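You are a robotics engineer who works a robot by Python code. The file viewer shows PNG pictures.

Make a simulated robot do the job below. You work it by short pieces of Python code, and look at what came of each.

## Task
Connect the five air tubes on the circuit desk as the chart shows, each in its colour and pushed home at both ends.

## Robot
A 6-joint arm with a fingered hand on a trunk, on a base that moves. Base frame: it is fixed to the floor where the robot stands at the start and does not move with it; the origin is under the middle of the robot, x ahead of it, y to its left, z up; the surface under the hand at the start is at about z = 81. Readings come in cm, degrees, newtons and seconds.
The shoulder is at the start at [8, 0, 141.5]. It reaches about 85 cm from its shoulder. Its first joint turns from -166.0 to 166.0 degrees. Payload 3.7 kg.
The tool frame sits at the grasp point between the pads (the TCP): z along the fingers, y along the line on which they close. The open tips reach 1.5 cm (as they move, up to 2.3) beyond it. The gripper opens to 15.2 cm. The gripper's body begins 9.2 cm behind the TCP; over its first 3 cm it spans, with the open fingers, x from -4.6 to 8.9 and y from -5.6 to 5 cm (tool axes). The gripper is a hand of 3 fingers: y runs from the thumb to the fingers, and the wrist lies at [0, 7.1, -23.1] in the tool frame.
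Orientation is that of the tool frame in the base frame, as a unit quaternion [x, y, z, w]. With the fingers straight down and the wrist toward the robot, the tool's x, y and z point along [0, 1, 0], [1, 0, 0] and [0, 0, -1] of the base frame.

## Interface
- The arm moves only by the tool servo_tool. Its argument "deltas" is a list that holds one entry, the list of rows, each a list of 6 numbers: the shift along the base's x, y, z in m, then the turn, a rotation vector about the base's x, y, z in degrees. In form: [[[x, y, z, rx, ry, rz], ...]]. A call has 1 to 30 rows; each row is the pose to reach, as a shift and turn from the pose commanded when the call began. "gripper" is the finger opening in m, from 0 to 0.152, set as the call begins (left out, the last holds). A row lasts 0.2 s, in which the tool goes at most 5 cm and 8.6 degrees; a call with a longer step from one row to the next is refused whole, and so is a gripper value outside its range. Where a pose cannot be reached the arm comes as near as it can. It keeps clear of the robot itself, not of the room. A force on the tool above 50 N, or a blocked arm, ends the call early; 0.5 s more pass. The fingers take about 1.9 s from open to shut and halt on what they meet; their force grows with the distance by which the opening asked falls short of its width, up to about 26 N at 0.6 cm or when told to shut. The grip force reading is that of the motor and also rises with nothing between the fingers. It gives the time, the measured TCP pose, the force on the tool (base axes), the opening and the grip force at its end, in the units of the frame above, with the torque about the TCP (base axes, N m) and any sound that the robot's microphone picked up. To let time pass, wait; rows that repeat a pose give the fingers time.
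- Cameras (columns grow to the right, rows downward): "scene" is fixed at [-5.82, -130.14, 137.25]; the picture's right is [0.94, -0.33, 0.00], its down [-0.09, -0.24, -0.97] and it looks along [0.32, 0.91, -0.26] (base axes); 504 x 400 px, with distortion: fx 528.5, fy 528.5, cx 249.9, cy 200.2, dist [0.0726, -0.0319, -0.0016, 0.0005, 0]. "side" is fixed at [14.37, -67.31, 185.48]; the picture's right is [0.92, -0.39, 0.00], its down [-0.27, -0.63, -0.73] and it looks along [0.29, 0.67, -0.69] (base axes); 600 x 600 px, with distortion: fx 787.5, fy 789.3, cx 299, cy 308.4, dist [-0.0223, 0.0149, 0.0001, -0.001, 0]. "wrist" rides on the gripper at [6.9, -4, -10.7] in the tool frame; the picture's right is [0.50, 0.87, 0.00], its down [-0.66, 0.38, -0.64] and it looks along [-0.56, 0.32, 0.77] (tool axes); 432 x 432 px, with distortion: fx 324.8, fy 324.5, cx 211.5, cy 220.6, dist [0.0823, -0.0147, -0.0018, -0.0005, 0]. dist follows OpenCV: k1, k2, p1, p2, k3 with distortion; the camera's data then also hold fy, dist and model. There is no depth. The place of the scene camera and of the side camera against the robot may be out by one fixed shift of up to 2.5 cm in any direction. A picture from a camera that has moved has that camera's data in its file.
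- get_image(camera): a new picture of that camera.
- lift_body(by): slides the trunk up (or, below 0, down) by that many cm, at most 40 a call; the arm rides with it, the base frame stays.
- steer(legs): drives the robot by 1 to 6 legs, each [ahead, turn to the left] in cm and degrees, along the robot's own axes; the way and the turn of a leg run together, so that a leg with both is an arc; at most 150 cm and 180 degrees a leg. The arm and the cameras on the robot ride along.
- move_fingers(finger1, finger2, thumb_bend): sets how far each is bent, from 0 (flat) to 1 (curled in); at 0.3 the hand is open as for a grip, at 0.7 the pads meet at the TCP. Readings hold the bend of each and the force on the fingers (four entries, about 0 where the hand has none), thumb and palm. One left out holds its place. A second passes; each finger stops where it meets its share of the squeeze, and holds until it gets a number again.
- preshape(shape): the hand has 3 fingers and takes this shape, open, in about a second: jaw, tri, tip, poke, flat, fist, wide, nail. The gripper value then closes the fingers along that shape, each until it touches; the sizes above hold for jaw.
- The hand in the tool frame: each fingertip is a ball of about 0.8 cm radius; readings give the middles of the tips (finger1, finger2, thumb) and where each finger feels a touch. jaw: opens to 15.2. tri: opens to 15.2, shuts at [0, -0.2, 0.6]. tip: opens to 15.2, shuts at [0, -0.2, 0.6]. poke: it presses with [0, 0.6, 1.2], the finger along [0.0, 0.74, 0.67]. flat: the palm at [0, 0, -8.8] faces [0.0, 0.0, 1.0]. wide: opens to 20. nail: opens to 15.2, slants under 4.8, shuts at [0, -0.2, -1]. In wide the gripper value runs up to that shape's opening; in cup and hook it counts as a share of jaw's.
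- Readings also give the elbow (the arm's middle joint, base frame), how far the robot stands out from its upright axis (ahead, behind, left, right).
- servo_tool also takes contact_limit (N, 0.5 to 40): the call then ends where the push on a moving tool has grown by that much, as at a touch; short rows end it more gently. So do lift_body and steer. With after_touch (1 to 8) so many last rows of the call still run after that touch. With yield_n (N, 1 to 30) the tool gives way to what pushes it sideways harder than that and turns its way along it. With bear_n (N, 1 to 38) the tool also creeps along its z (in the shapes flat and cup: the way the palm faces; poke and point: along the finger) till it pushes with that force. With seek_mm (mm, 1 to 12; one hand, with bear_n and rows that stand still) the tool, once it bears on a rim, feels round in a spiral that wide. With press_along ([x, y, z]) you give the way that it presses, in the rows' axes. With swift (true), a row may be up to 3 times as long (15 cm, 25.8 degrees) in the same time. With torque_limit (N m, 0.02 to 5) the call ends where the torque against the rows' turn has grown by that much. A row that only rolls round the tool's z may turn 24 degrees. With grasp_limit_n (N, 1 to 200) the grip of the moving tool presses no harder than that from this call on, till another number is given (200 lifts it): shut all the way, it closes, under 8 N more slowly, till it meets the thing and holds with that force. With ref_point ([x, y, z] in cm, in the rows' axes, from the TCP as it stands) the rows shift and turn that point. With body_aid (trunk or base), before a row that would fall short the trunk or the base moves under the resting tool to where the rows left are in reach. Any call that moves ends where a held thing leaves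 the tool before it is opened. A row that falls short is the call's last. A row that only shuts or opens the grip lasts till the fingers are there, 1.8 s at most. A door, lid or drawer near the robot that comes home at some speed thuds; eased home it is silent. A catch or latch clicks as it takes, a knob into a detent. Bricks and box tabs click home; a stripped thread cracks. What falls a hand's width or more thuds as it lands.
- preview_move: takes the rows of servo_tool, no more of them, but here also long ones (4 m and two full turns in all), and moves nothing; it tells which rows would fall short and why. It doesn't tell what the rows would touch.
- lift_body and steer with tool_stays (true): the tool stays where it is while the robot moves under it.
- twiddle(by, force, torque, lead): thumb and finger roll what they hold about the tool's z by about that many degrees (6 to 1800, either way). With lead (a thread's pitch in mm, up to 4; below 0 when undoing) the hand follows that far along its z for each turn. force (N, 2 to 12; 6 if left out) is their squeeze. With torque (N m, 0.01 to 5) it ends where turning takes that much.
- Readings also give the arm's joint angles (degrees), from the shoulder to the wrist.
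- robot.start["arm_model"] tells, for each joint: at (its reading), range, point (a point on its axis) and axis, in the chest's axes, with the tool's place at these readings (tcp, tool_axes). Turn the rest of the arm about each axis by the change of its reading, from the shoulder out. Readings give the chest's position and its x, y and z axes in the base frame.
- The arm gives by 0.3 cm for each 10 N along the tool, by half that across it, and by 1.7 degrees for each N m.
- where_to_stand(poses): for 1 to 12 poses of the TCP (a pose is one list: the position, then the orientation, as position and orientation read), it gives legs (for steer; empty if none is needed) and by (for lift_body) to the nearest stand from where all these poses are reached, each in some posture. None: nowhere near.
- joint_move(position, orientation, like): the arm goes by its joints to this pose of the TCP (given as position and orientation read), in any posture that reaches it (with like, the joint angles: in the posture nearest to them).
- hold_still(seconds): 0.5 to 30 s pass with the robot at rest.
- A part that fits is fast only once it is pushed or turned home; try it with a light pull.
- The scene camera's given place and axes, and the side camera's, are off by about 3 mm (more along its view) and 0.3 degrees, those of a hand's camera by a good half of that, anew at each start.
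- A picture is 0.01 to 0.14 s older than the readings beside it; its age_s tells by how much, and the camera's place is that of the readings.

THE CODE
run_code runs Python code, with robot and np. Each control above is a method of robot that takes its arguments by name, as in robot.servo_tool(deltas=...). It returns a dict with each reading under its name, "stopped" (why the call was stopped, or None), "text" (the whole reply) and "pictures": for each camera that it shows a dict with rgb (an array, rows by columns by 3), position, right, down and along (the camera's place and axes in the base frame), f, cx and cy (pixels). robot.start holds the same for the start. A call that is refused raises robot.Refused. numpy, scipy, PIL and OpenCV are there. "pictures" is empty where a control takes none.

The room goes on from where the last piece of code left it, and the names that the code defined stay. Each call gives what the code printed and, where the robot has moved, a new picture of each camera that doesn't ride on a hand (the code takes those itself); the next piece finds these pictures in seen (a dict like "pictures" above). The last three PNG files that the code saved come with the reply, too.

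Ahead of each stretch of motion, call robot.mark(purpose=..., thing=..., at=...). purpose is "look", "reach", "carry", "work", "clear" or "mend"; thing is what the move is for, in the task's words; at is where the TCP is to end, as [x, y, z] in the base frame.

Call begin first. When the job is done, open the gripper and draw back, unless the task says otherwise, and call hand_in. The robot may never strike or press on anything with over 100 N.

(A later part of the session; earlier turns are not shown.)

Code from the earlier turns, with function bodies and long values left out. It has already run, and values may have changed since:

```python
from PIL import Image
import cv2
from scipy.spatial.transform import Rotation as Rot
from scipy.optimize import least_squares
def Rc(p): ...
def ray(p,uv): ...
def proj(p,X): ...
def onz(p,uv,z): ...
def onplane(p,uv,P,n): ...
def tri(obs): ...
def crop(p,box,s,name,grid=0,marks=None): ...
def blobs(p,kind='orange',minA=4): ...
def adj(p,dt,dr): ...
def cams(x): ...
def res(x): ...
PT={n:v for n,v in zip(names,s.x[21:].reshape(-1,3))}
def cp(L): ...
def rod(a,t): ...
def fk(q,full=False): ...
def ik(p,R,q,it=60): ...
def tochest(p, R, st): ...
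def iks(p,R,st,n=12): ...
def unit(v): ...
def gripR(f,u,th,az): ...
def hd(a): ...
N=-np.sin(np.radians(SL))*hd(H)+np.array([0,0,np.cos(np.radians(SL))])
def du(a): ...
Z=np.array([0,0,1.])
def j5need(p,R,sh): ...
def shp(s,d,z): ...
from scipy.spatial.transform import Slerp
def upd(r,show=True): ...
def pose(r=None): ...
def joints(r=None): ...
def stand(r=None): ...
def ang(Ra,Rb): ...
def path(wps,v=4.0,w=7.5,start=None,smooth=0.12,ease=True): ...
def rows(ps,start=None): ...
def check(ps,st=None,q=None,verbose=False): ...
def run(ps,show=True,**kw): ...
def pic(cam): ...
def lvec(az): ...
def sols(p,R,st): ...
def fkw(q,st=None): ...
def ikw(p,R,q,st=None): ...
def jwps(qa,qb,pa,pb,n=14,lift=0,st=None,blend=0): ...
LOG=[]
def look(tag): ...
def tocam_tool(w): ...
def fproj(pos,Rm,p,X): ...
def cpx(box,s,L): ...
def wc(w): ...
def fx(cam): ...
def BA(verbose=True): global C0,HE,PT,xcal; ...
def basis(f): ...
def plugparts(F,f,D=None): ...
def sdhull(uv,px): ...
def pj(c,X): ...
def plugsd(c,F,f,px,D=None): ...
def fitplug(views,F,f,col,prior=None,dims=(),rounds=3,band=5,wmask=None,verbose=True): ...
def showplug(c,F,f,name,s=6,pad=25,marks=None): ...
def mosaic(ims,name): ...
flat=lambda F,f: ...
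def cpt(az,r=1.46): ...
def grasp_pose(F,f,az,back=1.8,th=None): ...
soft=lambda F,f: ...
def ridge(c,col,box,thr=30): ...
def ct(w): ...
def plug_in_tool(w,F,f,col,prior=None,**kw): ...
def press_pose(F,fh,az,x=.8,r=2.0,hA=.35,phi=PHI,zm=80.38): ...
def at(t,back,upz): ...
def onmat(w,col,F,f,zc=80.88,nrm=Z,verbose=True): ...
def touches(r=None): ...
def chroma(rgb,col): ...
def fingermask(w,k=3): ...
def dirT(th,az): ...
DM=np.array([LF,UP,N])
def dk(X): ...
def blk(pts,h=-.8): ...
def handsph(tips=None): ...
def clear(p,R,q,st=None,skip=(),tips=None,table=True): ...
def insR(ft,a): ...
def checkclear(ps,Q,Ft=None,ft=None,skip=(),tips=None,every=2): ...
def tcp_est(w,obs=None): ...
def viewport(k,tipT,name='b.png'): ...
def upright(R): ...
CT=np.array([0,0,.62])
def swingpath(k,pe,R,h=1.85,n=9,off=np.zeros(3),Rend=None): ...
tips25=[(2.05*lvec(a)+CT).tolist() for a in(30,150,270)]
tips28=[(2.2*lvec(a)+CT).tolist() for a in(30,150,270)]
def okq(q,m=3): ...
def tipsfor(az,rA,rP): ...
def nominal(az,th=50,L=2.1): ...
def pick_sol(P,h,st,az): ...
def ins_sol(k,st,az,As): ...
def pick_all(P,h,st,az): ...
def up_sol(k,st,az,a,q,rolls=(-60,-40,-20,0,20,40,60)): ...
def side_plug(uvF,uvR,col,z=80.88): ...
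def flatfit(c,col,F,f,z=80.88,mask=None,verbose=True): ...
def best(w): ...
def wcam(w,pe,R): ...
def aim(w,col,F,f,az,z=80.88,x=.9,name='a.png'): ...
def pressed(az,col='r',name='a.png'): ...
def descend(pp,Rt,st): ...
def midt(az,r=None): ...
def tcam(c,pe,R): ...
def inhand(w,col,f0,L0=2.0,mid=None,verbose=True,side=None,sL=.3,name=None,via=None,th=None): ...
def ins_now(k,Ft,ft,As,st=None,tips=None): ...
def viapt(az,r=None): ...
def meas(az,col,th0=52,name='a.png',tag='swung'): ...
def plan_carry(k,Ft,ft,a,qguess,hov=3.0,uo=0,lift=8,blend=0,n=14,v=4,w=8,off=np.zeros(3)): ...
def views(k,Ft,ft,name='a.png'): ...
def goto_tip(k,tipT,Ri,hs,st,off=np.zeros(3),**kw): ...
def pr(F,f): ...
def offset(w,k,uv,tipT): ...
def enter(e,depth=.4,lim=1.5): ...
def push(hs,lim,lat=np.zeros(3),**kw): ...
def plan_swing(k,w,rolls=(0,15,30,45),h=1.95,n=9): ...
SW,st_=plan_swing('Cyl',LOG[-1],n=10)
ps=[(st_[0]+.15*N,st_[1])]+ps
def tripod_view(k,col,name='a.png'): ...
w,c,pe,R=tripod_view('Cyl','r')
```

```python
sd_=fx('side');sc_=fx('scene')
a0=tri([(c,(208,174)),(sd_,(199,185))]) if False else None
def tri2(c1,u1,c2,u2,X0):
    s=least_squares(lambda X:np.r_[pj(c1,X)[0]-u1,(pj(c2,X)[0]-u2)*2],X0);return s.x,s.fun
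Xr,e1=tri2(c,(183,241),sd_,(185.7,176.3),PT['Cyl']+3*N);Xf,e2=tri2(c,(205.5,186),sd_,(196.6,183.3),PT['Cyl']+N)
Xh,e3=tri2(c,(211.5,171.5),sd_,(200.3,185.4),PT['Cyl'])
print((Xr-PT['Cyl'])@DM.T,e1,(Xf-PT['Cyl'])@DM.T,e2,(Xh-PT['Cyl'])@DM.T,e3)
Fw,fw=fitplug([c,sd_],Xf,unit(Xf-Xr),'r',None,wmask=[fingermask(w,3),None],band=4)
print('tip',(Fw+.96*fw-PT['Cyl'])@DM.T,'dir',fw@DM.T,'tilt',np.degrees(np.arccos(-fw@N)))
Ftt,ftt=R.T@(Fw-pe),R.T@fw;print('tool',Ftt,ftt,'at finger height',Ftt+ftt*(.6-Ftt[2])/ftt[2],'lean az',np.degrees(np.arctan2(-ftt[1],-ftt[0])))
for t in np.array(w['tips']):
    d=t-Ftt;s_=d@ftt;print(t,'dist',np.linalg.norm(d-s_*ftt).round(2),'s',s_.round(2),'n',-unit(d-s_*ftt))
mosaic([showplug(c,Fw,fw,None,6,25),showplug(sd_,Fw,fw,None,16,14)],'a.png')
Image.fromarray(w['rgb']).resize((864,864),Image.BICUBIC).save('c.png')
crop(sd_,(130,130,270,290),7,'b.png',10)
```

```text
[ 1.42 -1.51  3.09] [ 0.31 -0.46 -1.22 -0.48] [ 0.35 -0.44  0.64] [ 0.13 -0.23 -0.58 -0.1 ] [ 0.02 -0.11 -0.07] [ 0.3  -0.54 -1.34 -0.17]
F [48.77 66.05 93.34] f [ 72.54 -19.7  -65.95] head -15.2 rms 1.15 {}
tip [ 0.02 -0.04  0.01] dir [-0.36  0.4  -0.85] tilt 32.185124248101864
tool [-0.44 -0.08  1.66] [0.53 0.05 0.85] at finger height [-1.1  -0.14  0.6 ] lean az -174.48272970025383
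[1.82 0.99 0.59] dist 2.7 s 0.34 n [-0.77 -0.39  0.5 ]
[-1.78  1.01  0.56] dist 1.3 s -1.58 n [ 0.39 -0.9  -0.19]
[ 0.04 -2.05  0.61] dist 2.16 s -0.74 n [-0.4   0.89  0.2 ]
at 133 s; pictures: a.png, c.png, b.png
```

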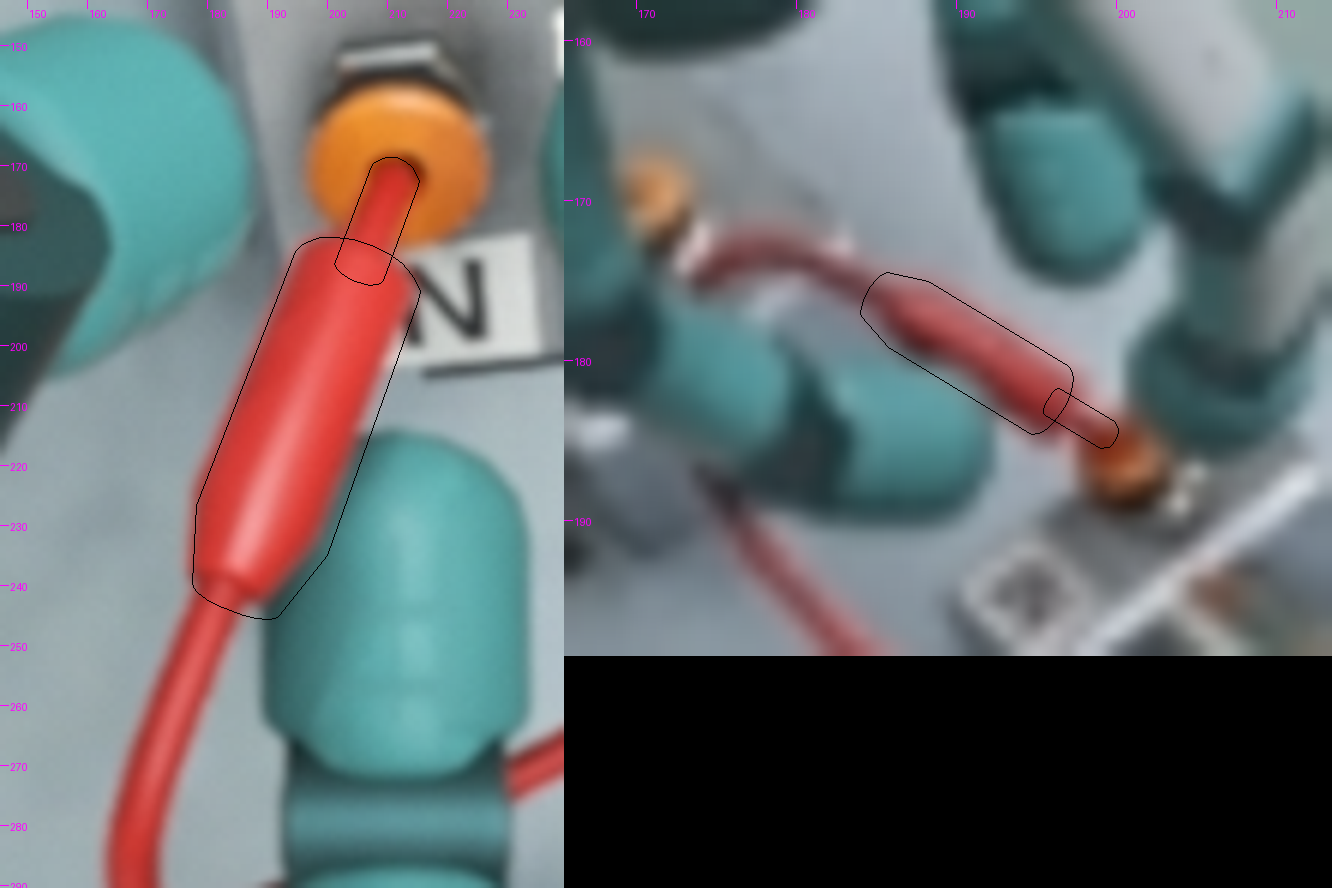

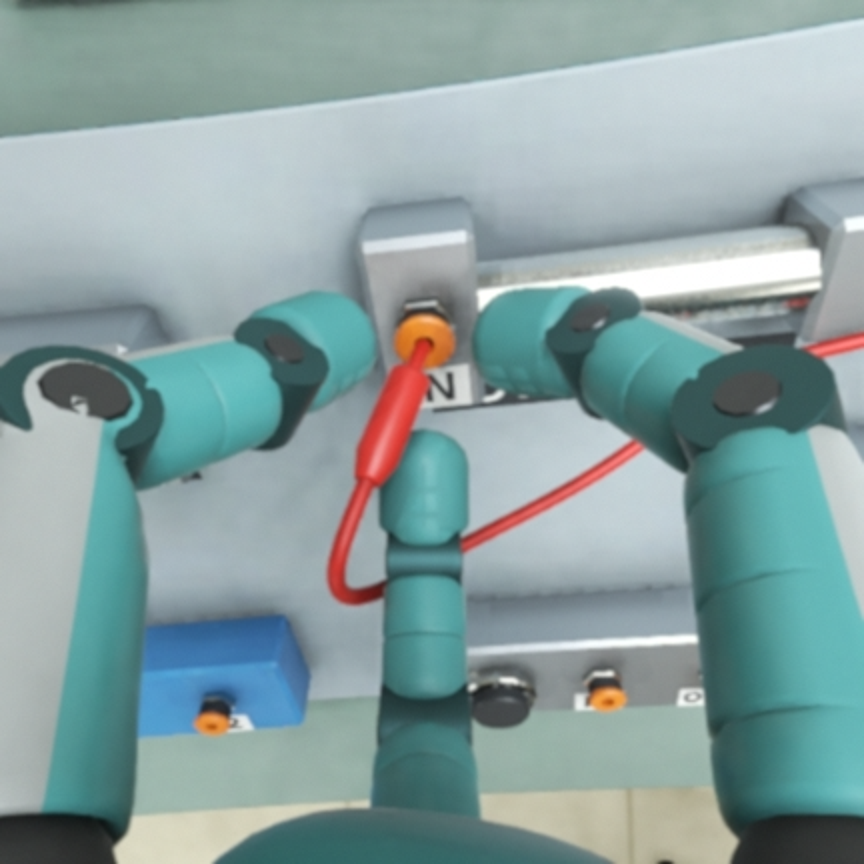

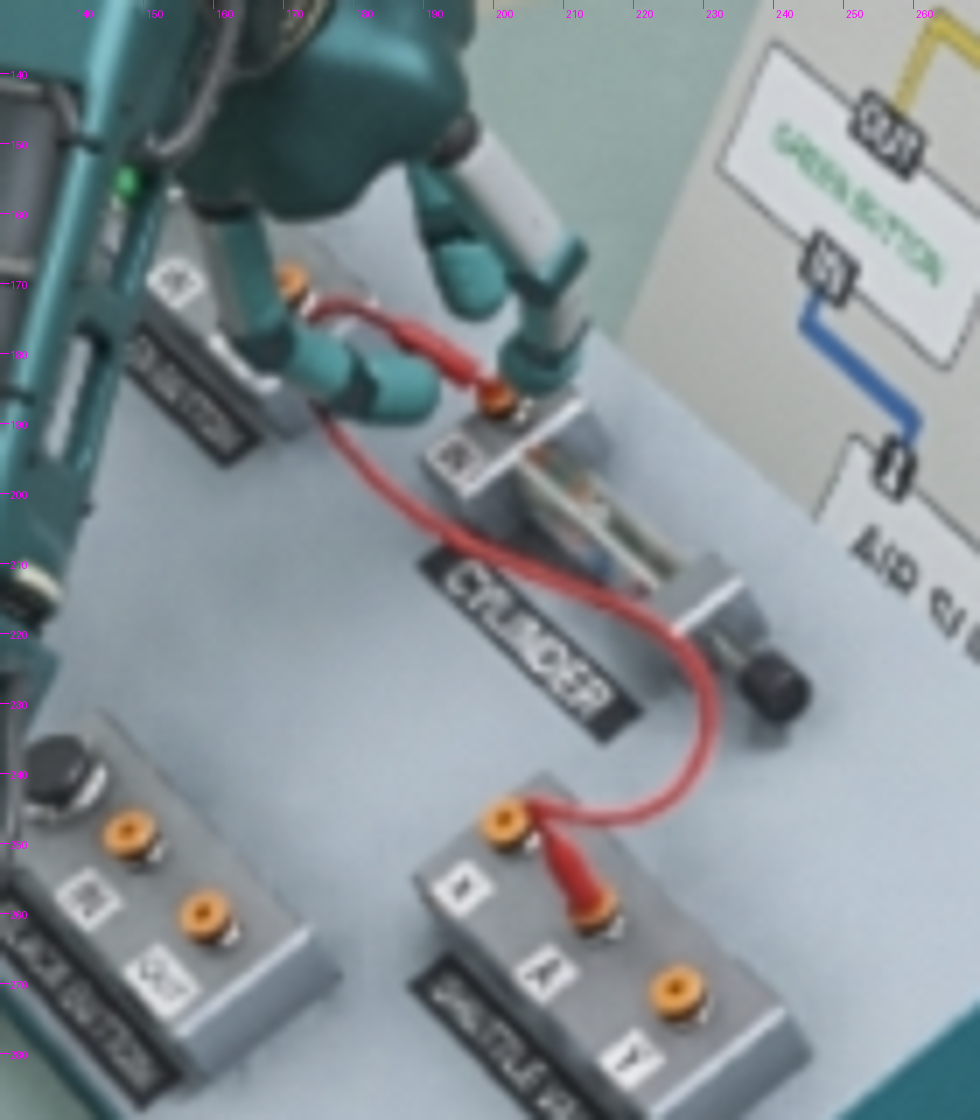

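```python
robot.mark(purpose='mend',thing='red tube: leaning plug at cylinder IN',at=pose()[0].tolist())
r=upd(robot.move_fingers(finger2=.72,thumb_bend=.68))
w,c,pe,R=tripod_view('Cyl','r')
```

```text
{'stopped': None, 'time': 134.3, 'position': [48.59, 65.64, 95.0], 'wrist_force': [-0.6, -0.8, 0.5], 'moment': [0.02, -0.04, 0.02], 'finger_gap': 1.15, 'grasp_force': 0.2, 'bend': [0.63, 0.7, 0.68], 'finger forces': [0.0, 0.1, 0.0, 0.1, 0.0, 0.0], 'fingertips': [[1.82, 0.99, 0.59], [-0.69, 0.36, 0.55], [-0.03, -0.9, 0.39]], 'joint angles': [19.9, 38.1, 0.0, 89.9, 2.4, -73.7, 157.7]}
  > mean force: [-0.74, -0.07, 0.04]
centre-port [ 0.02 -0.16  1.85] z [ 0.    0.01 -1.  ]
at 135 s; pictures: scene, side, a.png
```

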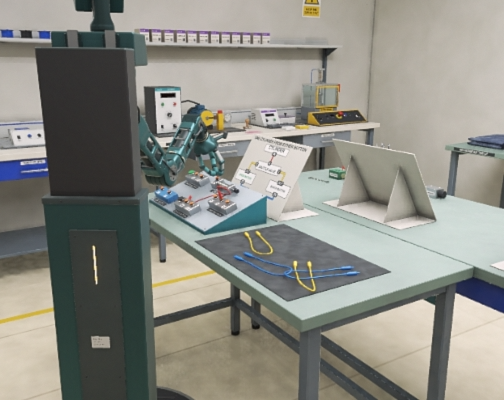

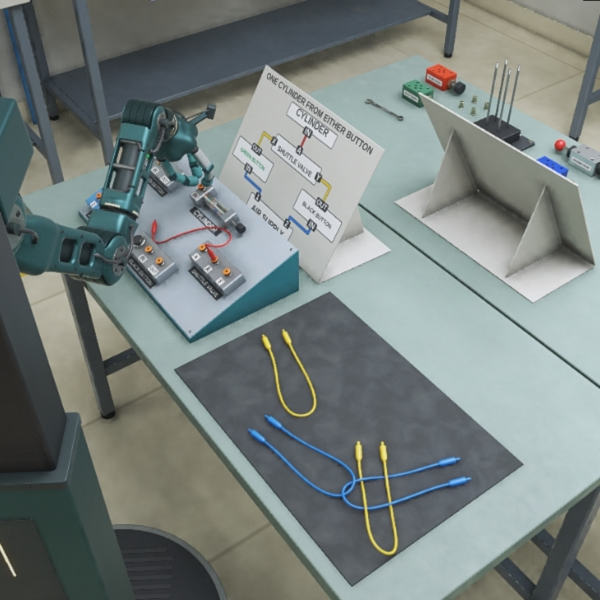

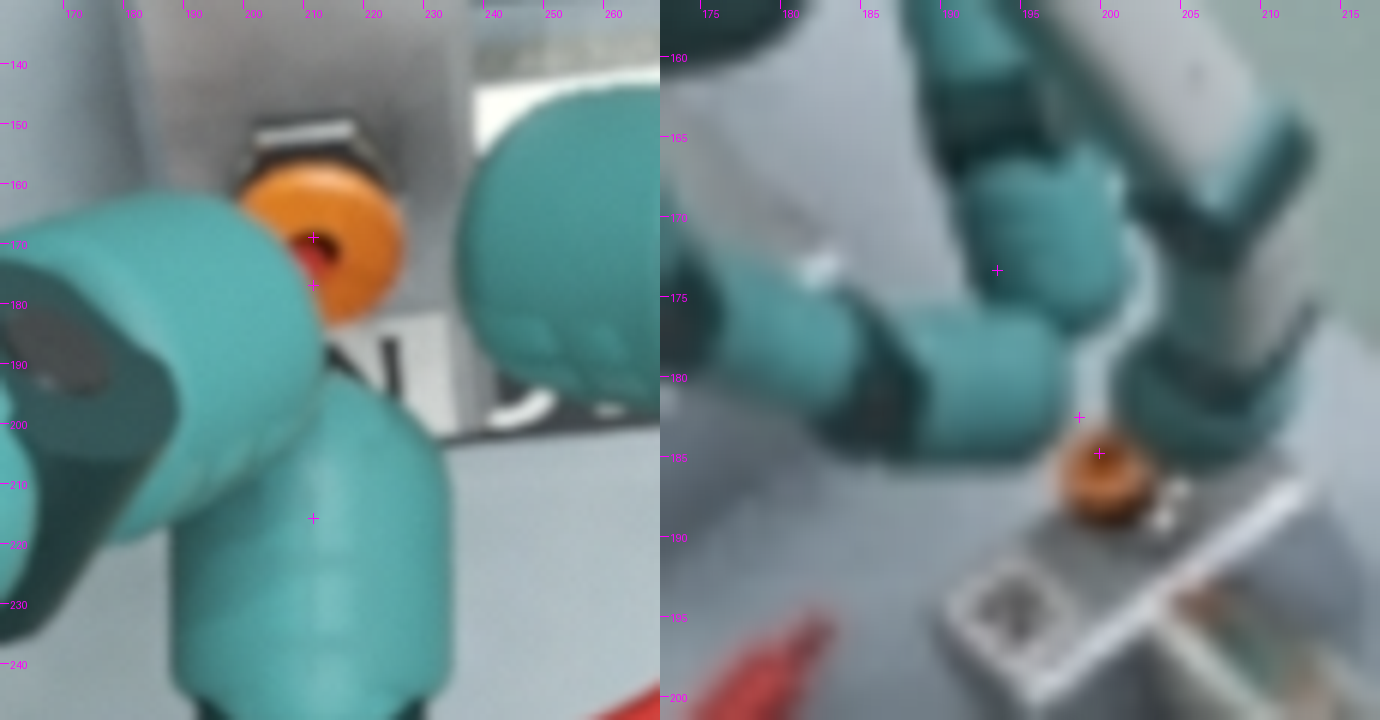

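```python
sd_=fx('side');w=look('fallen')
crop(sd_,(110,160,270,320),7,'b.png',10)
Image.fromarray(w['rgb']).resize((864,864),Image.BICUBIC).save('c.png')
crop(fx('scene'),(150,160,260,230),9,'a.png',10)
print(robot.get_image(camera='side')['text'])
```

```text
taken
at 135 s; pictures: b.png, c.png, a.png
```

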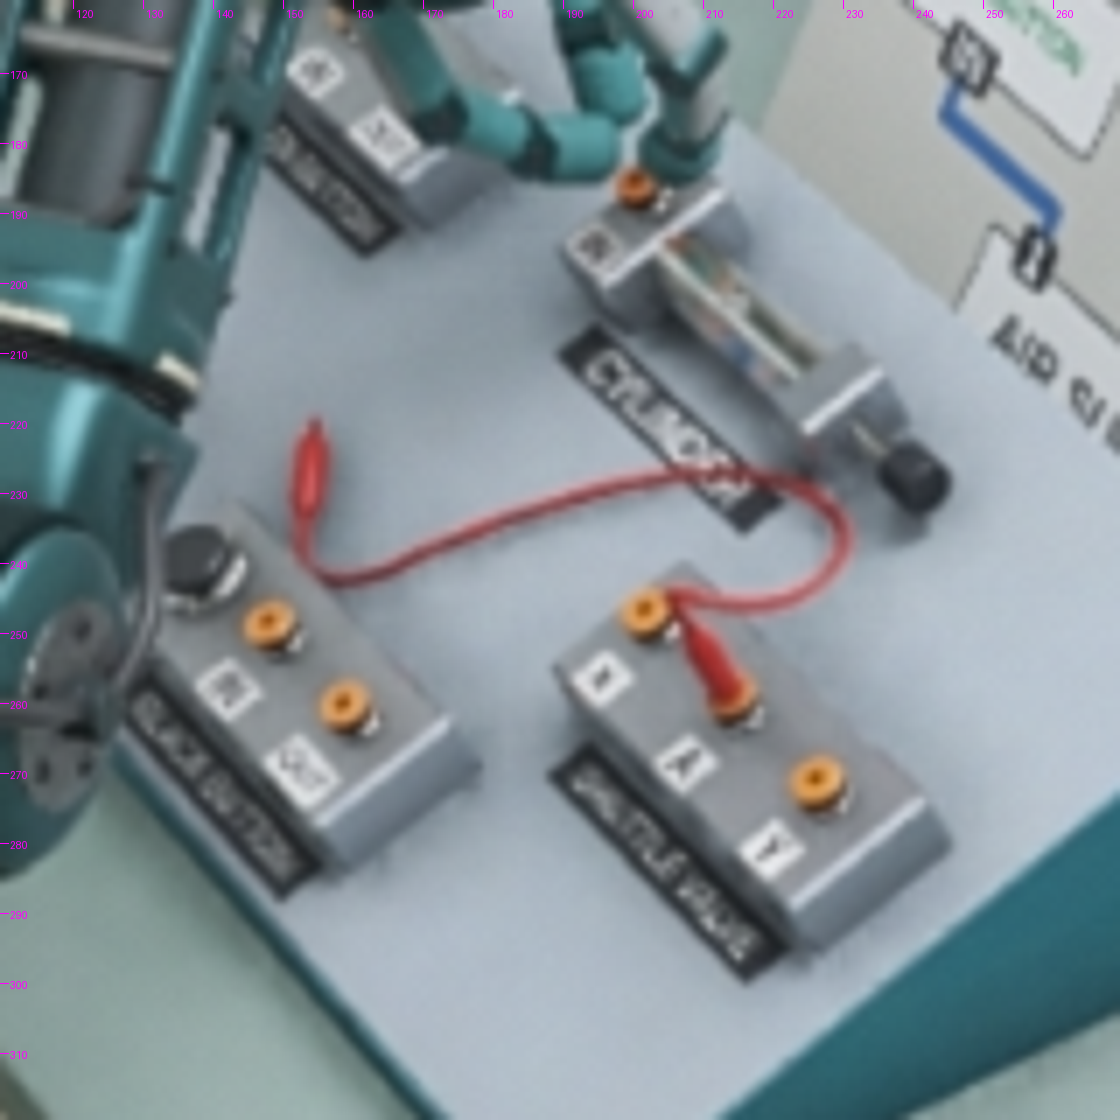

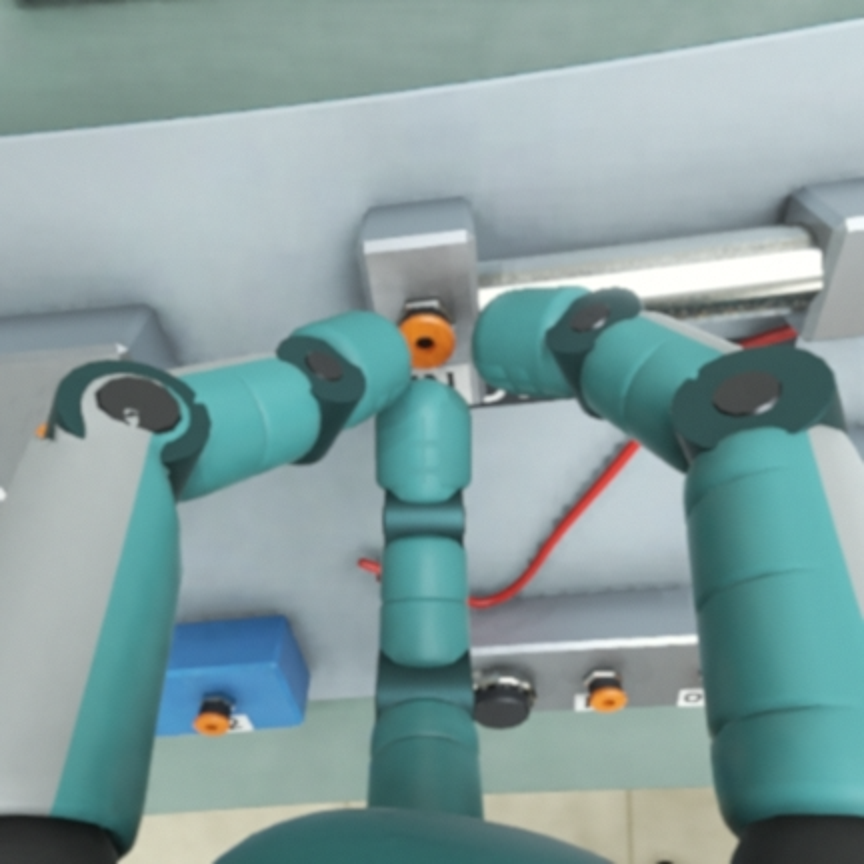

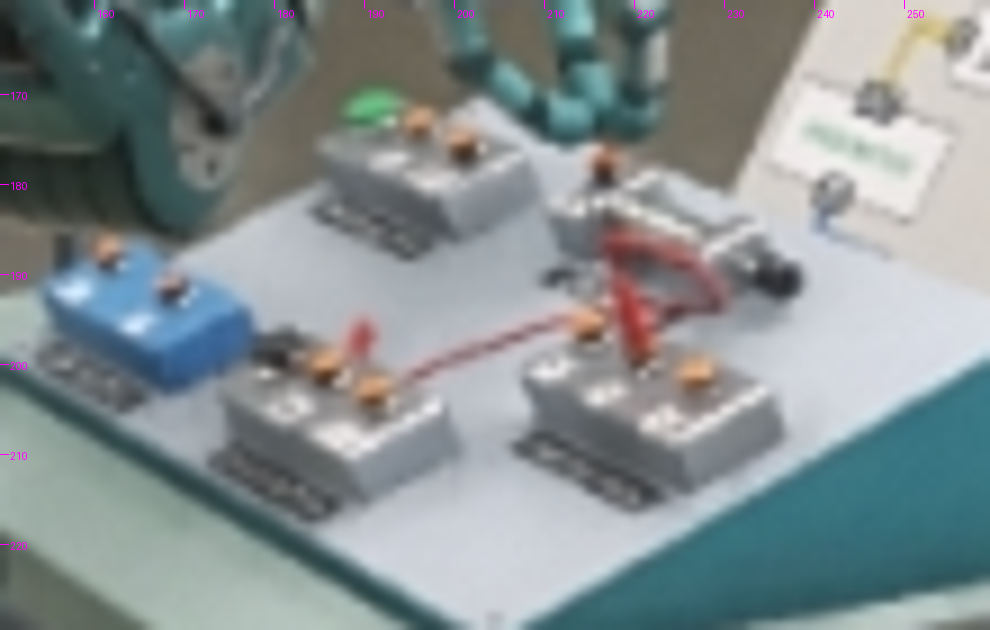

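```python
sd_=fx('side');P0_=PT['Y']-3.2*N
a=onplane(sd_,(154.2,222),P0_,N);b=onplane(sd_,(153,234),P0_,N)
def flatfit(c,col,F,f,z=80.88,mask=None,verbose=True,nrm=Z):
    F=np.array(F,float);F=F+nrm*(z-F@nrm);f=unit(f-(f@nrm)*nrm)
    return fitplug([c],F,f,col,lambda F,f:np.r_[[f@nrm/.01]*20,[(F@nrm-z)/.01]*20],wmask=[mask],verbose=verbose)
zP=P0_@N
Fp,fp=flatfit(sd_,'r',a,unit(a-b),zP,nrm=N);print(dk(Fp),fp@DM.T,dk(Fp-2.8*fp))
w=LOG[-1];c=wcam(w,*best(w));print('nose in wrist',pj(c,Fp+.96*fp),'scene',pj(fx('scene'),np.array([Fp+.96*fp,Fp])))
def press_pose(F,fh,az,x=.9,r=2.2,hA=.12,phi=2,zm=80.38,nrm=Z):
    R=gripR(fh,nrm,90-phi,az);A=-r*lvec(az)+np.array([0,0,.63])
    t=F+x*fh;t=t+nrm*(zm+hA+1.0-t@nrm);return t-R@A,R
for az in(330,210,90):
    p,R=press_pose(Fp,fp,az,zm=zP-.5,nrm=N)
    for q in iks(p,R,stand()):
        print(az,q.round(),okq(q),clear(p,R,q,tips=tips28))
for az in(330,210): print(az,ins_sol('Cyl',stand(),az,range(90,331,15)))
crop(w,(165,265,260,315),10,'a.png',5,marks=pj(c,np.array([Fp+.96*fp,Fp,Fp-2.8*fp])))
```

```text
F [38.91 66.38 85.55] f [37.27 90.47 20.63] head 67.6 rms 0.26 {}
[[26.12 -2.94 -3.2 ]] [0.8 0.6 0. ] [[23.88 -4.63 -3.2 ]]
nose in wrist [[182.77 280.09]] scene [[190.29 195.03]
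 [189.91 196.12]]
330 [   1.   38.   70.  -54. -112.  -70.] False [(0.1, 'box5', 14), (0.4, 'bbtn', 2), (0.6, 'box2', 2)]
90 [  9.  21. 100.  -7. -65. 168.] True [(0.1, 'box5', 0), (0.4, 'bbtn', 9), (0.6, 'box2', 9)]
330 [(135, [-2, 43, 46, -96, -68, -127], (1.0, 'box4')), (150, [0, 30, 69, -90, -51, -142], (1.0, 'box4')), (150, [0, 30, 69, 90, 51, 38], (1.0, 'box4')), (165, [4, 20, 84, -76, -35, -159], (1.0, 'box4')), (165, [4, 20, 84, 104, 35, 21], (1.0, 'box4')), (180, [10, 14, 94, -40, -21, 163], (1.0, 'box4')), (180, [10, 14, 94, 140, 21, -17], (1.0, 'box4')), (195, [18, 11, 100, -157, 24, -80], (1.0, 'box4')), (195, [18, 11, 100, 23, -24, 100], (1.0, 'box4')), (210, [27, 12, 102, -129, 43, -107], (1.0, 'box4')), (210, [27, 12, 102, 51, -43, 73], (1.0, 'box4')), (225, [34, 17, 98, 63, -63, 62], (1.0, 'box4')), (240, [39, 24, 91, 69, -81, 55], (1.0, 'box4')), (255, [42, 33, 79, 71, -97, 48], (1.0, 'box4')), (270, [43, 45, 61, 69, -110, 38], (1.0, 'box4'))]
210 [(165, [-2, 46, 40, -88, -106, -27], (1.0, 'box4')), (180, [-1, 32, 66, -92, -91, -43], (1.0, 'box4')), (195, [3, 22, 82, -91, -73, -53], (1.0, 'box4')), (210, [8, 15, 93, -84, -53, -63], (1.0, 'box4')), (225, [16, 11, 100, -67, -34, -81], (1.0, 'box4')), (225, [16, 11, 100, 113, 34, 99], (1.0, 'box4')), (240, [25, 12, 102, -21, -21, -126], (1.0, 'box4')), (240, [25, 12, 102, 159, 21, 54], (1.0, 'box4')), (255, [33, 16, 99, -146, 28, 0], (1.0, 'box4')), (270, [39, 23, 93, -124, 43, -22], (1.0, 'box4')), (270, [39, 23, 93, 56, -43, 158], (1.0, 'box4')), (285, [42, 32, 81, 66, -58, 146], (1.0, 'box4')), (300, [43, 42, 65, 71, -72, 136], (1.0, 'box4')), (315, [42, 57, 38, 72, -82, 121], (1.0, 'box4'))]
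at 135 s; pictures: a.png
```

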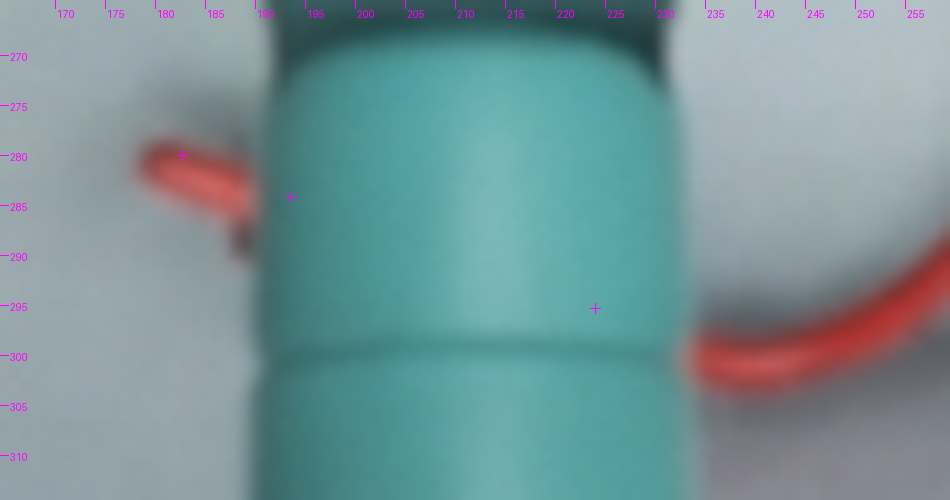

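```python
s0=stand()
for dz in(0,4,8,12):
    st=(s0[0],s0[1],s0[2],s0[3]+dz);print('dz',dz)
    for az in(330,210,90):
        p,R=press_pose(Fp,fp,az,zm=zP-.5,nrm=N)
        for q in iks(p,R,st): print('  ',az,q.round(),okq(q),clear(p,R,q,st,tips=tips28)[1:])
for az in(90,330):
    for a,q,cl in ins_sol('Cyl',s0,az,range(90,346,15)): print(az,a,q,cl,up_sol('Cyl',s0,az,a,q))
```

```text
dz 0
   330 [   1.   38.   70.  -54. -112.  -70.] False [(0.4, 'bbtn', 2), (0.6, 'box2', 2)]
   90 [  9.  21. 100.  -7. -65. 168.] True [(0.4, 'bbtn', 9), (0.6, 'box2', 9)]
dz 4
   330 [   1.   37.   63.  -52. -108.  -63.] True [(0.4, 'bbtn', 2), (0.6, 'box2', 2)]
   90 [  9.  18.  95.  -7. -57. 169.] True [(0.4, 'bbtn', 9), (0.6, 'box2', 9)]
dz 8
   330 [   1.   38.   54.  -50. -102.  -56.] True [(0.4, 'bbtn', 2), (0.6, 'box2', 2)]
   210 [  14.   38.   60.   18. -108.   52.] True [(0.4, 'bbtn', 16), (0.6, 'box2', 16)]
   90 [  9.  17.  88.  -8. -49. 170.] False [(0.4, 'bbtn', 9), (0.6, 'box2', 9)]
dz 12
   330 [  1.  40.  41. -49. -95. -48.] True [(0.4, 'bbtn', 2), (0.6, 'box2', 2)]
   210 [ 14.  39.  50.  17. -99.  49.] True [(0.4, 'bbtn', 16), (0.6, 'box2', 16)]
   90 [  9.  17.  80.  -9. -41. 172.] False [(0.4, 'bbtn', 9), (0.6, 'box2', 9)]
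90 120 [5, 62, 31, -25, -85, 114] (1.1, 'box4') [-60, -40, -20, 0, 20]
90 135 [4, 50, 54, -26, -93, 95] (1.0, 'box4') [-60, -40, -20, 0]
90 150 [4, 42, 69, -26, -96, 77] (1.0, 'box4') [-60, -40, -20]
90 165 [5, 36, 81, -25, -98, 59] (1.0, 'box4') [-60, -40, -20]
90 180 [8, 30, 90, -22, -99, 41] (1.0, 'box4') [-60, -40]
90 195 [11, 27, 97, -19, -100, 22] (1.0, 'box4') []
90 210 [16, 25, 101, -14, -100, 4] (1.0, 'box4') []
90 225 [21, 26, 102, -10, -101, -15] (1.0, 'box4') []
90 240 [26, 28, 100, -5, -103, -33] (1.0, 'box4') [60]
90 255 [29, 32, 96, -1, -103, -50] (1.0, 'box4') [40, 60]
90 270 [32, 37, 88, 1, -104, -67] (1.0, 'box4') [20, 40, 60]
90 285 [33, 44, 79, 2, -103, -82] (1.0, 'box4') [0, 20, 40, 60]
90 300 [33, 51, 66, 2, -100, -97] (1.0, 'box4') [-20, 0, 20, 40, 60]
90 315 [32, 59, 50, 1, -95, -111] (1.0, 'box4') [-40, -20, 0, 20, 40, 60]
90 330 [30, 75, 17, -1, -80, -125] (1.0, 'box4') [-40, -20, 0, 20, 40]
330 135 [-2, 43, 46, -96, -68, -127] (1.0, 'box4') [-60, -40, -20, 0]
330 150 [0, 30, 69, -90, -51, -142] (1.0, 'box4') [-60, -40, -20]
330 150 [0, 30, 69, 90, 51, 38] (1.0, 'box4') []
330 165 [4, 20, 84, -76, -35, -159] (1.0, 'box4') [-60, -40]
330 165 [4, 20, 84, 104, 35, 21] (1.0, 'box4') []
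330 180 [10, 14, 94, -40, -21, 163] (1.0, 'box4') [0, 20, 40, 60]
330 180 [10, 14, 94, 140, 21, -17] (1.0, 'box4') []
330 195 [18, 11, 100, -157, 24, -80] (1.0, 'box4') []
330 195 [18, 11, 100, 23, -24, 100] (1.0, 'box4') [-20, 0, 20, 40, 60]
330 210 [27, 12, 102, -129, 43, -107] (1.0, 'box4') []
330 210 [27, 12, 102, 51, -43, 73] (1.0, 'box4') [-40, -20, 0, 20, 40]
330 225 [34, 17, 98, 63, -63, 62] (1.0, 'box4') [-60, -40, -20, 0, 20, 40]
330 240 [39, 24, 91, 69, -81, 55] (1.0, 'box4') [-60, -40, -20, 0, 20]
330 255 [42, 33, 79, 71, -97, 48] (1.0, 'box4') [-60, -40, -20, 0]
330 270 [43, 45, 61, 69, -110, 38] (1.0, 'box4') [-60, -40, -20]
at 135 s; pictures: none, as the robot has not moved
```

```python
pp_,Rt=press_pose(Fp+.15*fp,fp,90,zm=zP-.5,nrm=N)
pe,R=best(LOG[-1])
mid=(pe+pp_)/2;mid=mid+N*(dk(pe)[0,2]+1.5-dk(mid)[0,2])
Rm=Slerp([0,1],Rot.from_matrix([R,Rt]))(.5).as_matrix()
ps=path([(mid,Rm),(pp_+3.5*N,Rt)],v=3,w=6,start=(pe,R))
wv,Q=check(ps);checkclear(ps,Q,tips=tips28,every=1)
print(ikw(pp_,Rt,Q[-1]))
if wv<.1:
    robot.mark(purpose='mend',thing='red tube: pick the fallen plug up again',at=pp_.tolist())
    r=upd(robot.servo_tool(deltas=[rows(ps,(pe,R))],gripper=0.028))
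    w=look('hover plate');pe,R=best(w);c=wcam(w,pe,R);sd_=fx('side')
    Fq,fq=flatfit(c,'r',Fp,fp,zP,fingermask(w),nrm=N);print(dk(Fq),fq@DM.T)
    showplug(c,Fq,fq,'a.png',5,60)
```

```text
rows 7 worst 0.0 maxstep 5.0 min [  8.  22.  90.  -8. -77. 158.] max [ 20.  38. 106.   2. -72. 168.] end [  8.  22. 106.  -8. -72. 168.]
clear [((1.4, 'Cyl', 0), 0), ((1.4, 'bbtn', 7), 6), ((1.7, 'box2', 7), 5), ((2.2, 'Cyl', 0), 1)]
(array([  8.95,  20.75,  99.97,  -6.83, -65.19, 167.85]), np.float64(0.0011054749363052952))
{'stopped': None, 'time': 137.0, 'position': [37.04, 65.03, 89.58], 'wrist_force': [0.3, -0.2, 0.6], 'moment': [0.0, 0.04, 0.0], 'finger_gap': 2.68, 'grasp_force': 0.1, 'bend': [0.63, 0.63, 0.63], 'finger forces': [0.0, 0.0, 0.0, 0.1, 0.0, 0.0], 'fingertips': [[1.81, 1.11, 0.58], [-1.91, 1.16, 0.56], [-0.02, -2.16, 0.58]], 'joint angles': [7.8, 22.2, 0.0, 105.5, -7.5, -72.1, 168.3]}
  > joints allow a turn about the tool's z of: [0.0, -90.0]
Traceback (most recent call last):
  File "code109", line 13, in <module>
    Fq,fq=flatfit(c,'r',Fp,fp,zP,fingermask(w),nrm=N);print(dk(Fq),fq@DM.T)
          ~~~~~~~^^^^^^^^^^^^^^^^^^^^^^^^^^^^^^^^^^^^
  File "code107", line 6, in flatfit
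    return fitplug([c],F,f,col,lambda F,f:np.r_[[f@nrm/.01]*20,[(F@nrm-z)/.01]*20],wmask=[mask],verbose=verbose)
  File "code18", line 35, in fitplug
    hi=np.percentile(ch[sd<0],60);lo=np.percentile(ch[sd>bd*.6],50)
                                     ~~~~~~~~~~~~~^^^^^^^^^^^^^^^^^
IndexError: index -1 is out of bounds for axis 0 with size 0
at 137 s; pictures: scene, side
```

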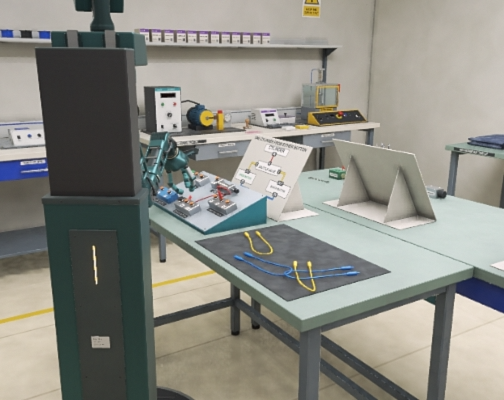

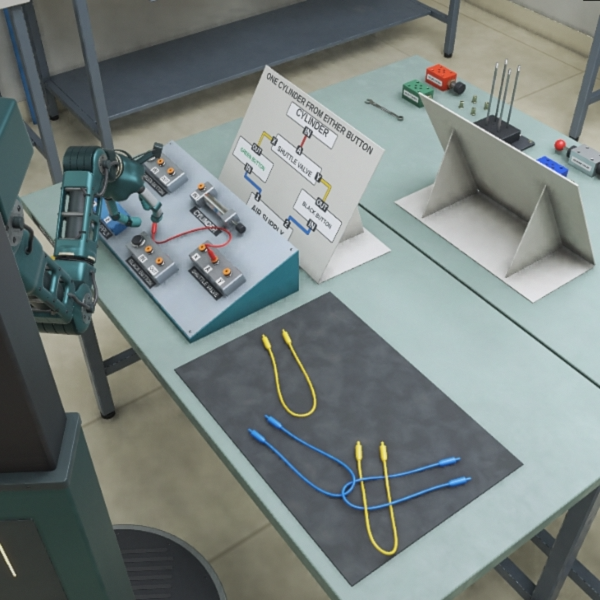

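```python
def fingermask(w,k=3):
    I=w['rgb'].astype(float);t=((I[...,1]-I[...,0])>.2*I[...,1]+2)&((I[...,2]-I[...,0])>4)&((I[...,2]-I[...,1])<14)
    return (cv2.dilate(t.astype(np.uint8),np.ones((k,k),np.uint8))==0).astype(np.uint8)
Fq,fq=flatfit(c,'r',Fp,fp,zP,fingermask(w),nrm=N);print(dk(Fq),fq@DM.T)
F2_,f2_=fitplug([c,sd_],Fq,fq,'r',lambda F,f:np.r_[[f@N/.02]*10],wmask=[fingermask(w),fingermask(sd_,1)]);print(dk(F2_),f2_@DM.T)
mosaic([showplug(c,Fq,fq,None,5,40),showplug(sd_,Fq,fq,None,16,14)],'a.png')
Image.fromarray(w['rgb']).resize((864,864),Image.BICUBIC).save('c.png')
```

```text
F [38.83 66.59 85.54] f [36.68 90.74 20.52] head 68.0 rms 0.3 {}
[[26.33 -2.97 -3.2 ]] [0.8 0.6 0. ]
F [38.81 66.62 85.3 ] f [36.69 90.68 20.78] head 68.0 rms 0.35 {}
[[26.37 -3.07 -3.42]] [0.8 0.6 0. ]
at 137 s; pictures: a.png, c.png
```

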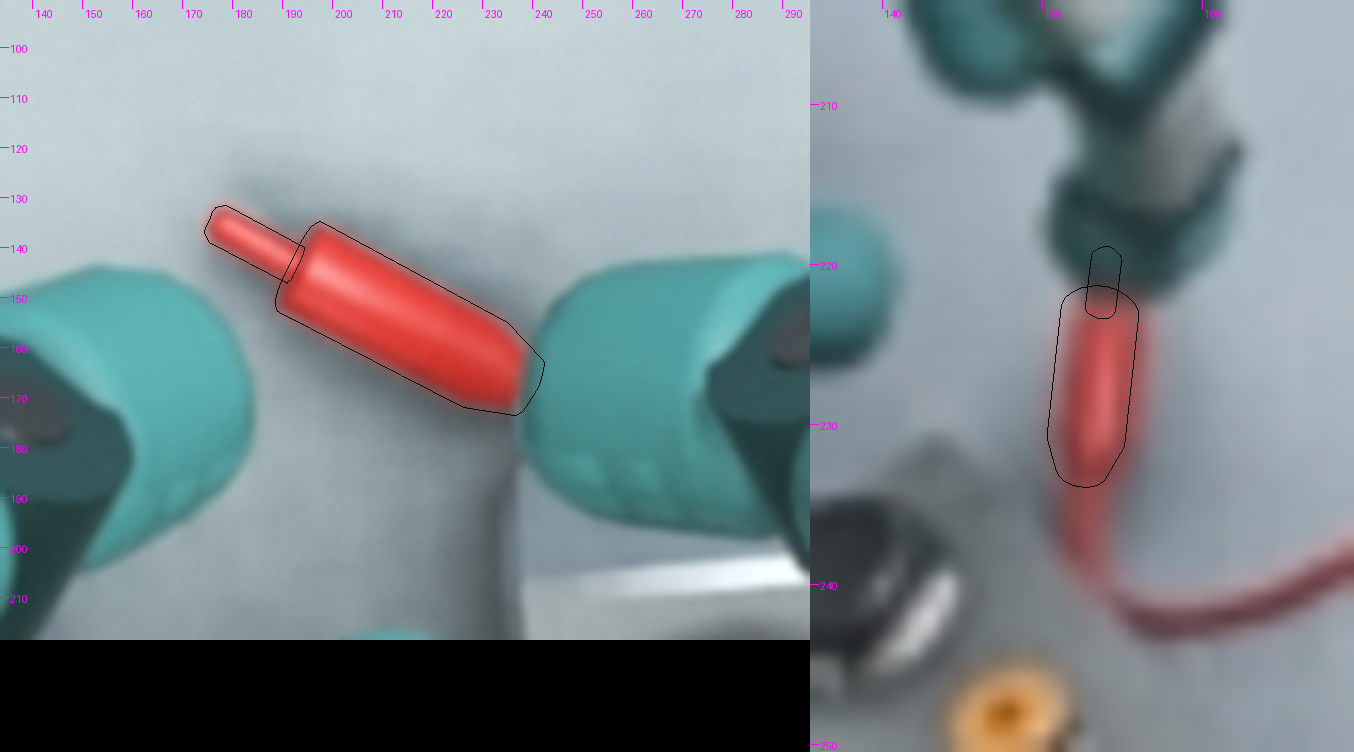

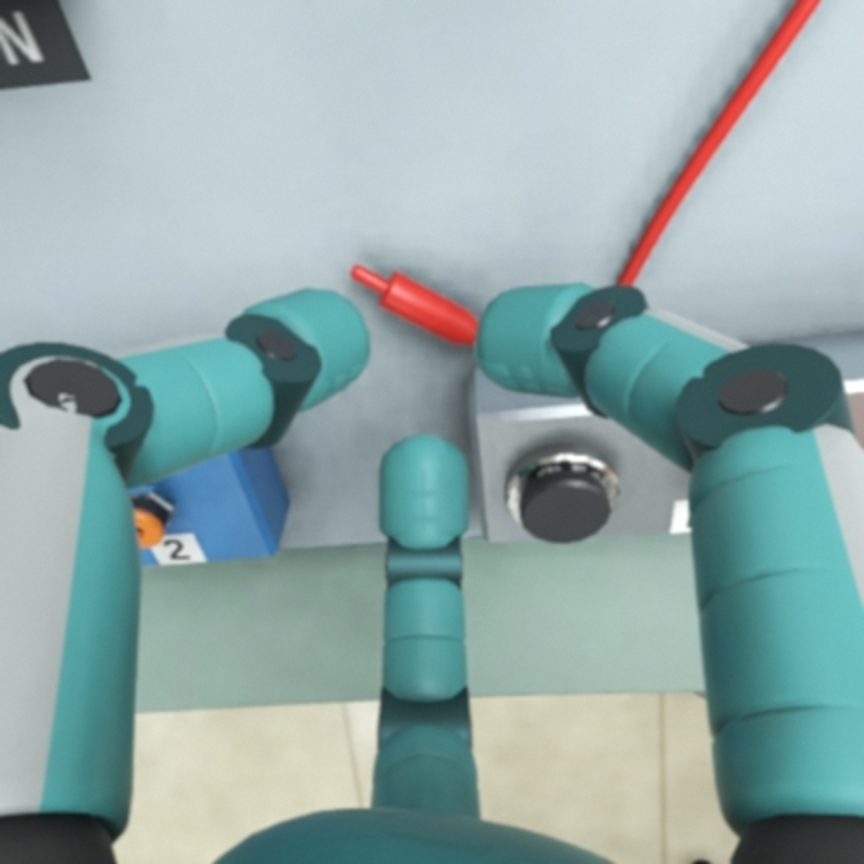

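```python
print('block corner',dk(onplane(c,(238.5,208),PT['Y']-.8*N,N)),'front corner',dk(onplane(c,(243,270),PT['Y']-.8*N,N)),'foot',dk(onplane(c,(238,187),PT['Y']-3.8*N,N)))
for h in(0,.3): print('button',dk(onplane(c,(283,254),PT['Y']+h*N,N)),dk(onplane(c,(261,254),PT['Y']+h*N,N)), dk(onplane(sd_,(137,238.5),PT['Y']+h*N,N)))
zP=PT['Y']@N-3.33
Fq,fq=flatfit(c,'r',Fq,fq,zP,fingermask(w),nrm=N);fq=unit(fq-(fq@N)*N)
pp_,Rt=press_pose(Fq,fq,90,zm=zP-.5,nrm=N)
print('shift',(pp_-pe)@DM.T,np.degrees(Rot.from_matrix(Rt@R.T).as_rotvec()))
Cn,Rr=handsph();print(np.c_[dk(pp_+Cn@Rt.T),Rr][7:14].round(1))
print(clear(pp_,Rt,joints()),ikw(pp_,Rt,joints()))
```

```text
block corner [[24.26 -5.51 -0.8 ]] front corner [[ 24.35 -10.05  -0.8 ]] foot [[24.25 -6.23 -3.8 ]]
button [[22.18 -8.14  0.  ]] [[23.31 -8.03 -0.  ]] [[22.12 -8.14 -0.  ]]
button [[22.22 -7.84  0.3 ]] [[23.32 -7.73  0.3 ]] [[21.79 -8.17  0.3 ]]
F [38.82 66.61 85.4 ] f [36.73 90.72 20.51] head 68.0 rms 0.3 {}
shift [ 0.01 -0.23 -3.44] [-0.26 -0.16  0.54]
[[25.5 -6.  -2.8  1. ]
 [25.6 -6.8 -1.6  1. ]
 [25.7 -7.7 -0.4  1.2]
 [25.7 -8.3  1.   1. ]
 [25.8 -8.9  2.4  1.3]
 [25.6 -8.4  4.7  1.1]
 [25.5 -7.9  7.   1.2]]
[(-0.0, 'box5', 0), (0.6, 'bbtn', 9), (0.8, 'box2', 9)] (array([  8.75,  20.66,  99.73,  -6.78, -64.93, 167.72]), np.float64(0.0011506278480969763))
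at 137 s; pictures: none, as the robot has not moved
```

```python
pp_,Rt=press_pose(Fq,fq,90,r=2.0,x=.92,zm=zP-.5,nrm=N)
def descend(pp,Rt,st,nrm=Z,extra=0,**kw):
    h0=(st[0]-pp)@nrm
    ps=[(pp+h*nrm,Rt) for h in([h0-.4,(h0+1)/2] if h0>3 else [(h0+1)/2] if h0>2 else [])+[1.0,.6,.3,.1,-.1,-.3,-.45]+([-.45-extra] if extra else [])]
    return upd(robot.servo_tool(deltas=[rows(ps,st)],contact_limit=3,**kw))
r=descend(pp_,Rt,(pe,R),N,.2,gripper=0.024)
def pressed(az,col,F,f,nrm=Z,name='a.png'):
    w=look('nose pressed');pe,R=best(w);c=wcam(w,pe,R);f0=unit(f-.36*nrm)
    Fx,fx_=fitplug([c],F,f0,col,lambda F_,f_:np.r_[[((F_-F)@nrm)/.05]*20,[(f_-f0)@nrm/.02]*20],wmask=[fingermask(w)],verbose=False)
    lf=np.cross(nrm,f);print('moved',((Fx-F)@f).round(2),((Fx-F)@lf).round(2),'yaw %.1f'%np.degrees(np.arcsin(fx_@lf)))
    for t in np.array(w['tips']):
        d=pe+R@t-Fx;print('  ahead %.2f left %.2f h %.2f'%(d@f,d@lf,d@nrm+.5))
    sd_=fx('side');mosaic([showplug(c,Fx,fx_,None,5,35),showplug(sd_,Fx,fx_,None,16,12)],name)
pressed(90,'r',Fq,fq,N)
```

```text
{'stopped': "stopped in row 10: the force on the tool changed by as much as was asked; the commanded pose now lies on the row's line, as far along as the tool got", 'time': 139.8, 'position': [38.28, 65.51, 86.39], 'wrist_force': [-0.1, -0.5, 1.1], 'moment': [0.03, -0.02, -0.01], 'finger_gap': 2.44, 'grasp_force': 0.0, 'bend': [0.64, 0.64, 0.64], 'finger forces': [0.0, 0.0, 0.0, 0.0, 1.3, 0.0], 'fingertips': [[1.69, 0.98, 0.55], [-1.65, 1.02, 0.65], [0.02, -2.01, 0.6]], 'joint angles': [8.9, 21.0, 0.0, 99.2, -6.7, -64.5, 167.6]}
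  > touch: [-, -, [0.05, -1.79, 1.22]]
  > joints allow a turn about the tool's z of: [0.0, -100.0]
  > stopped in row 10: the force on the tool changed by as much as was asked; the commanded pose now lies on the row's line, as far along as the tool got
moved 0.19 -0.12 yaw 0.7
  ahead -2.11 left -1.75 h 1.03
  ahead -2.15 left 1.59 h 0.92
  ahead 0.88 left -0.08 h 1.09
at 140 s; pictures: scene, side, a.png
```

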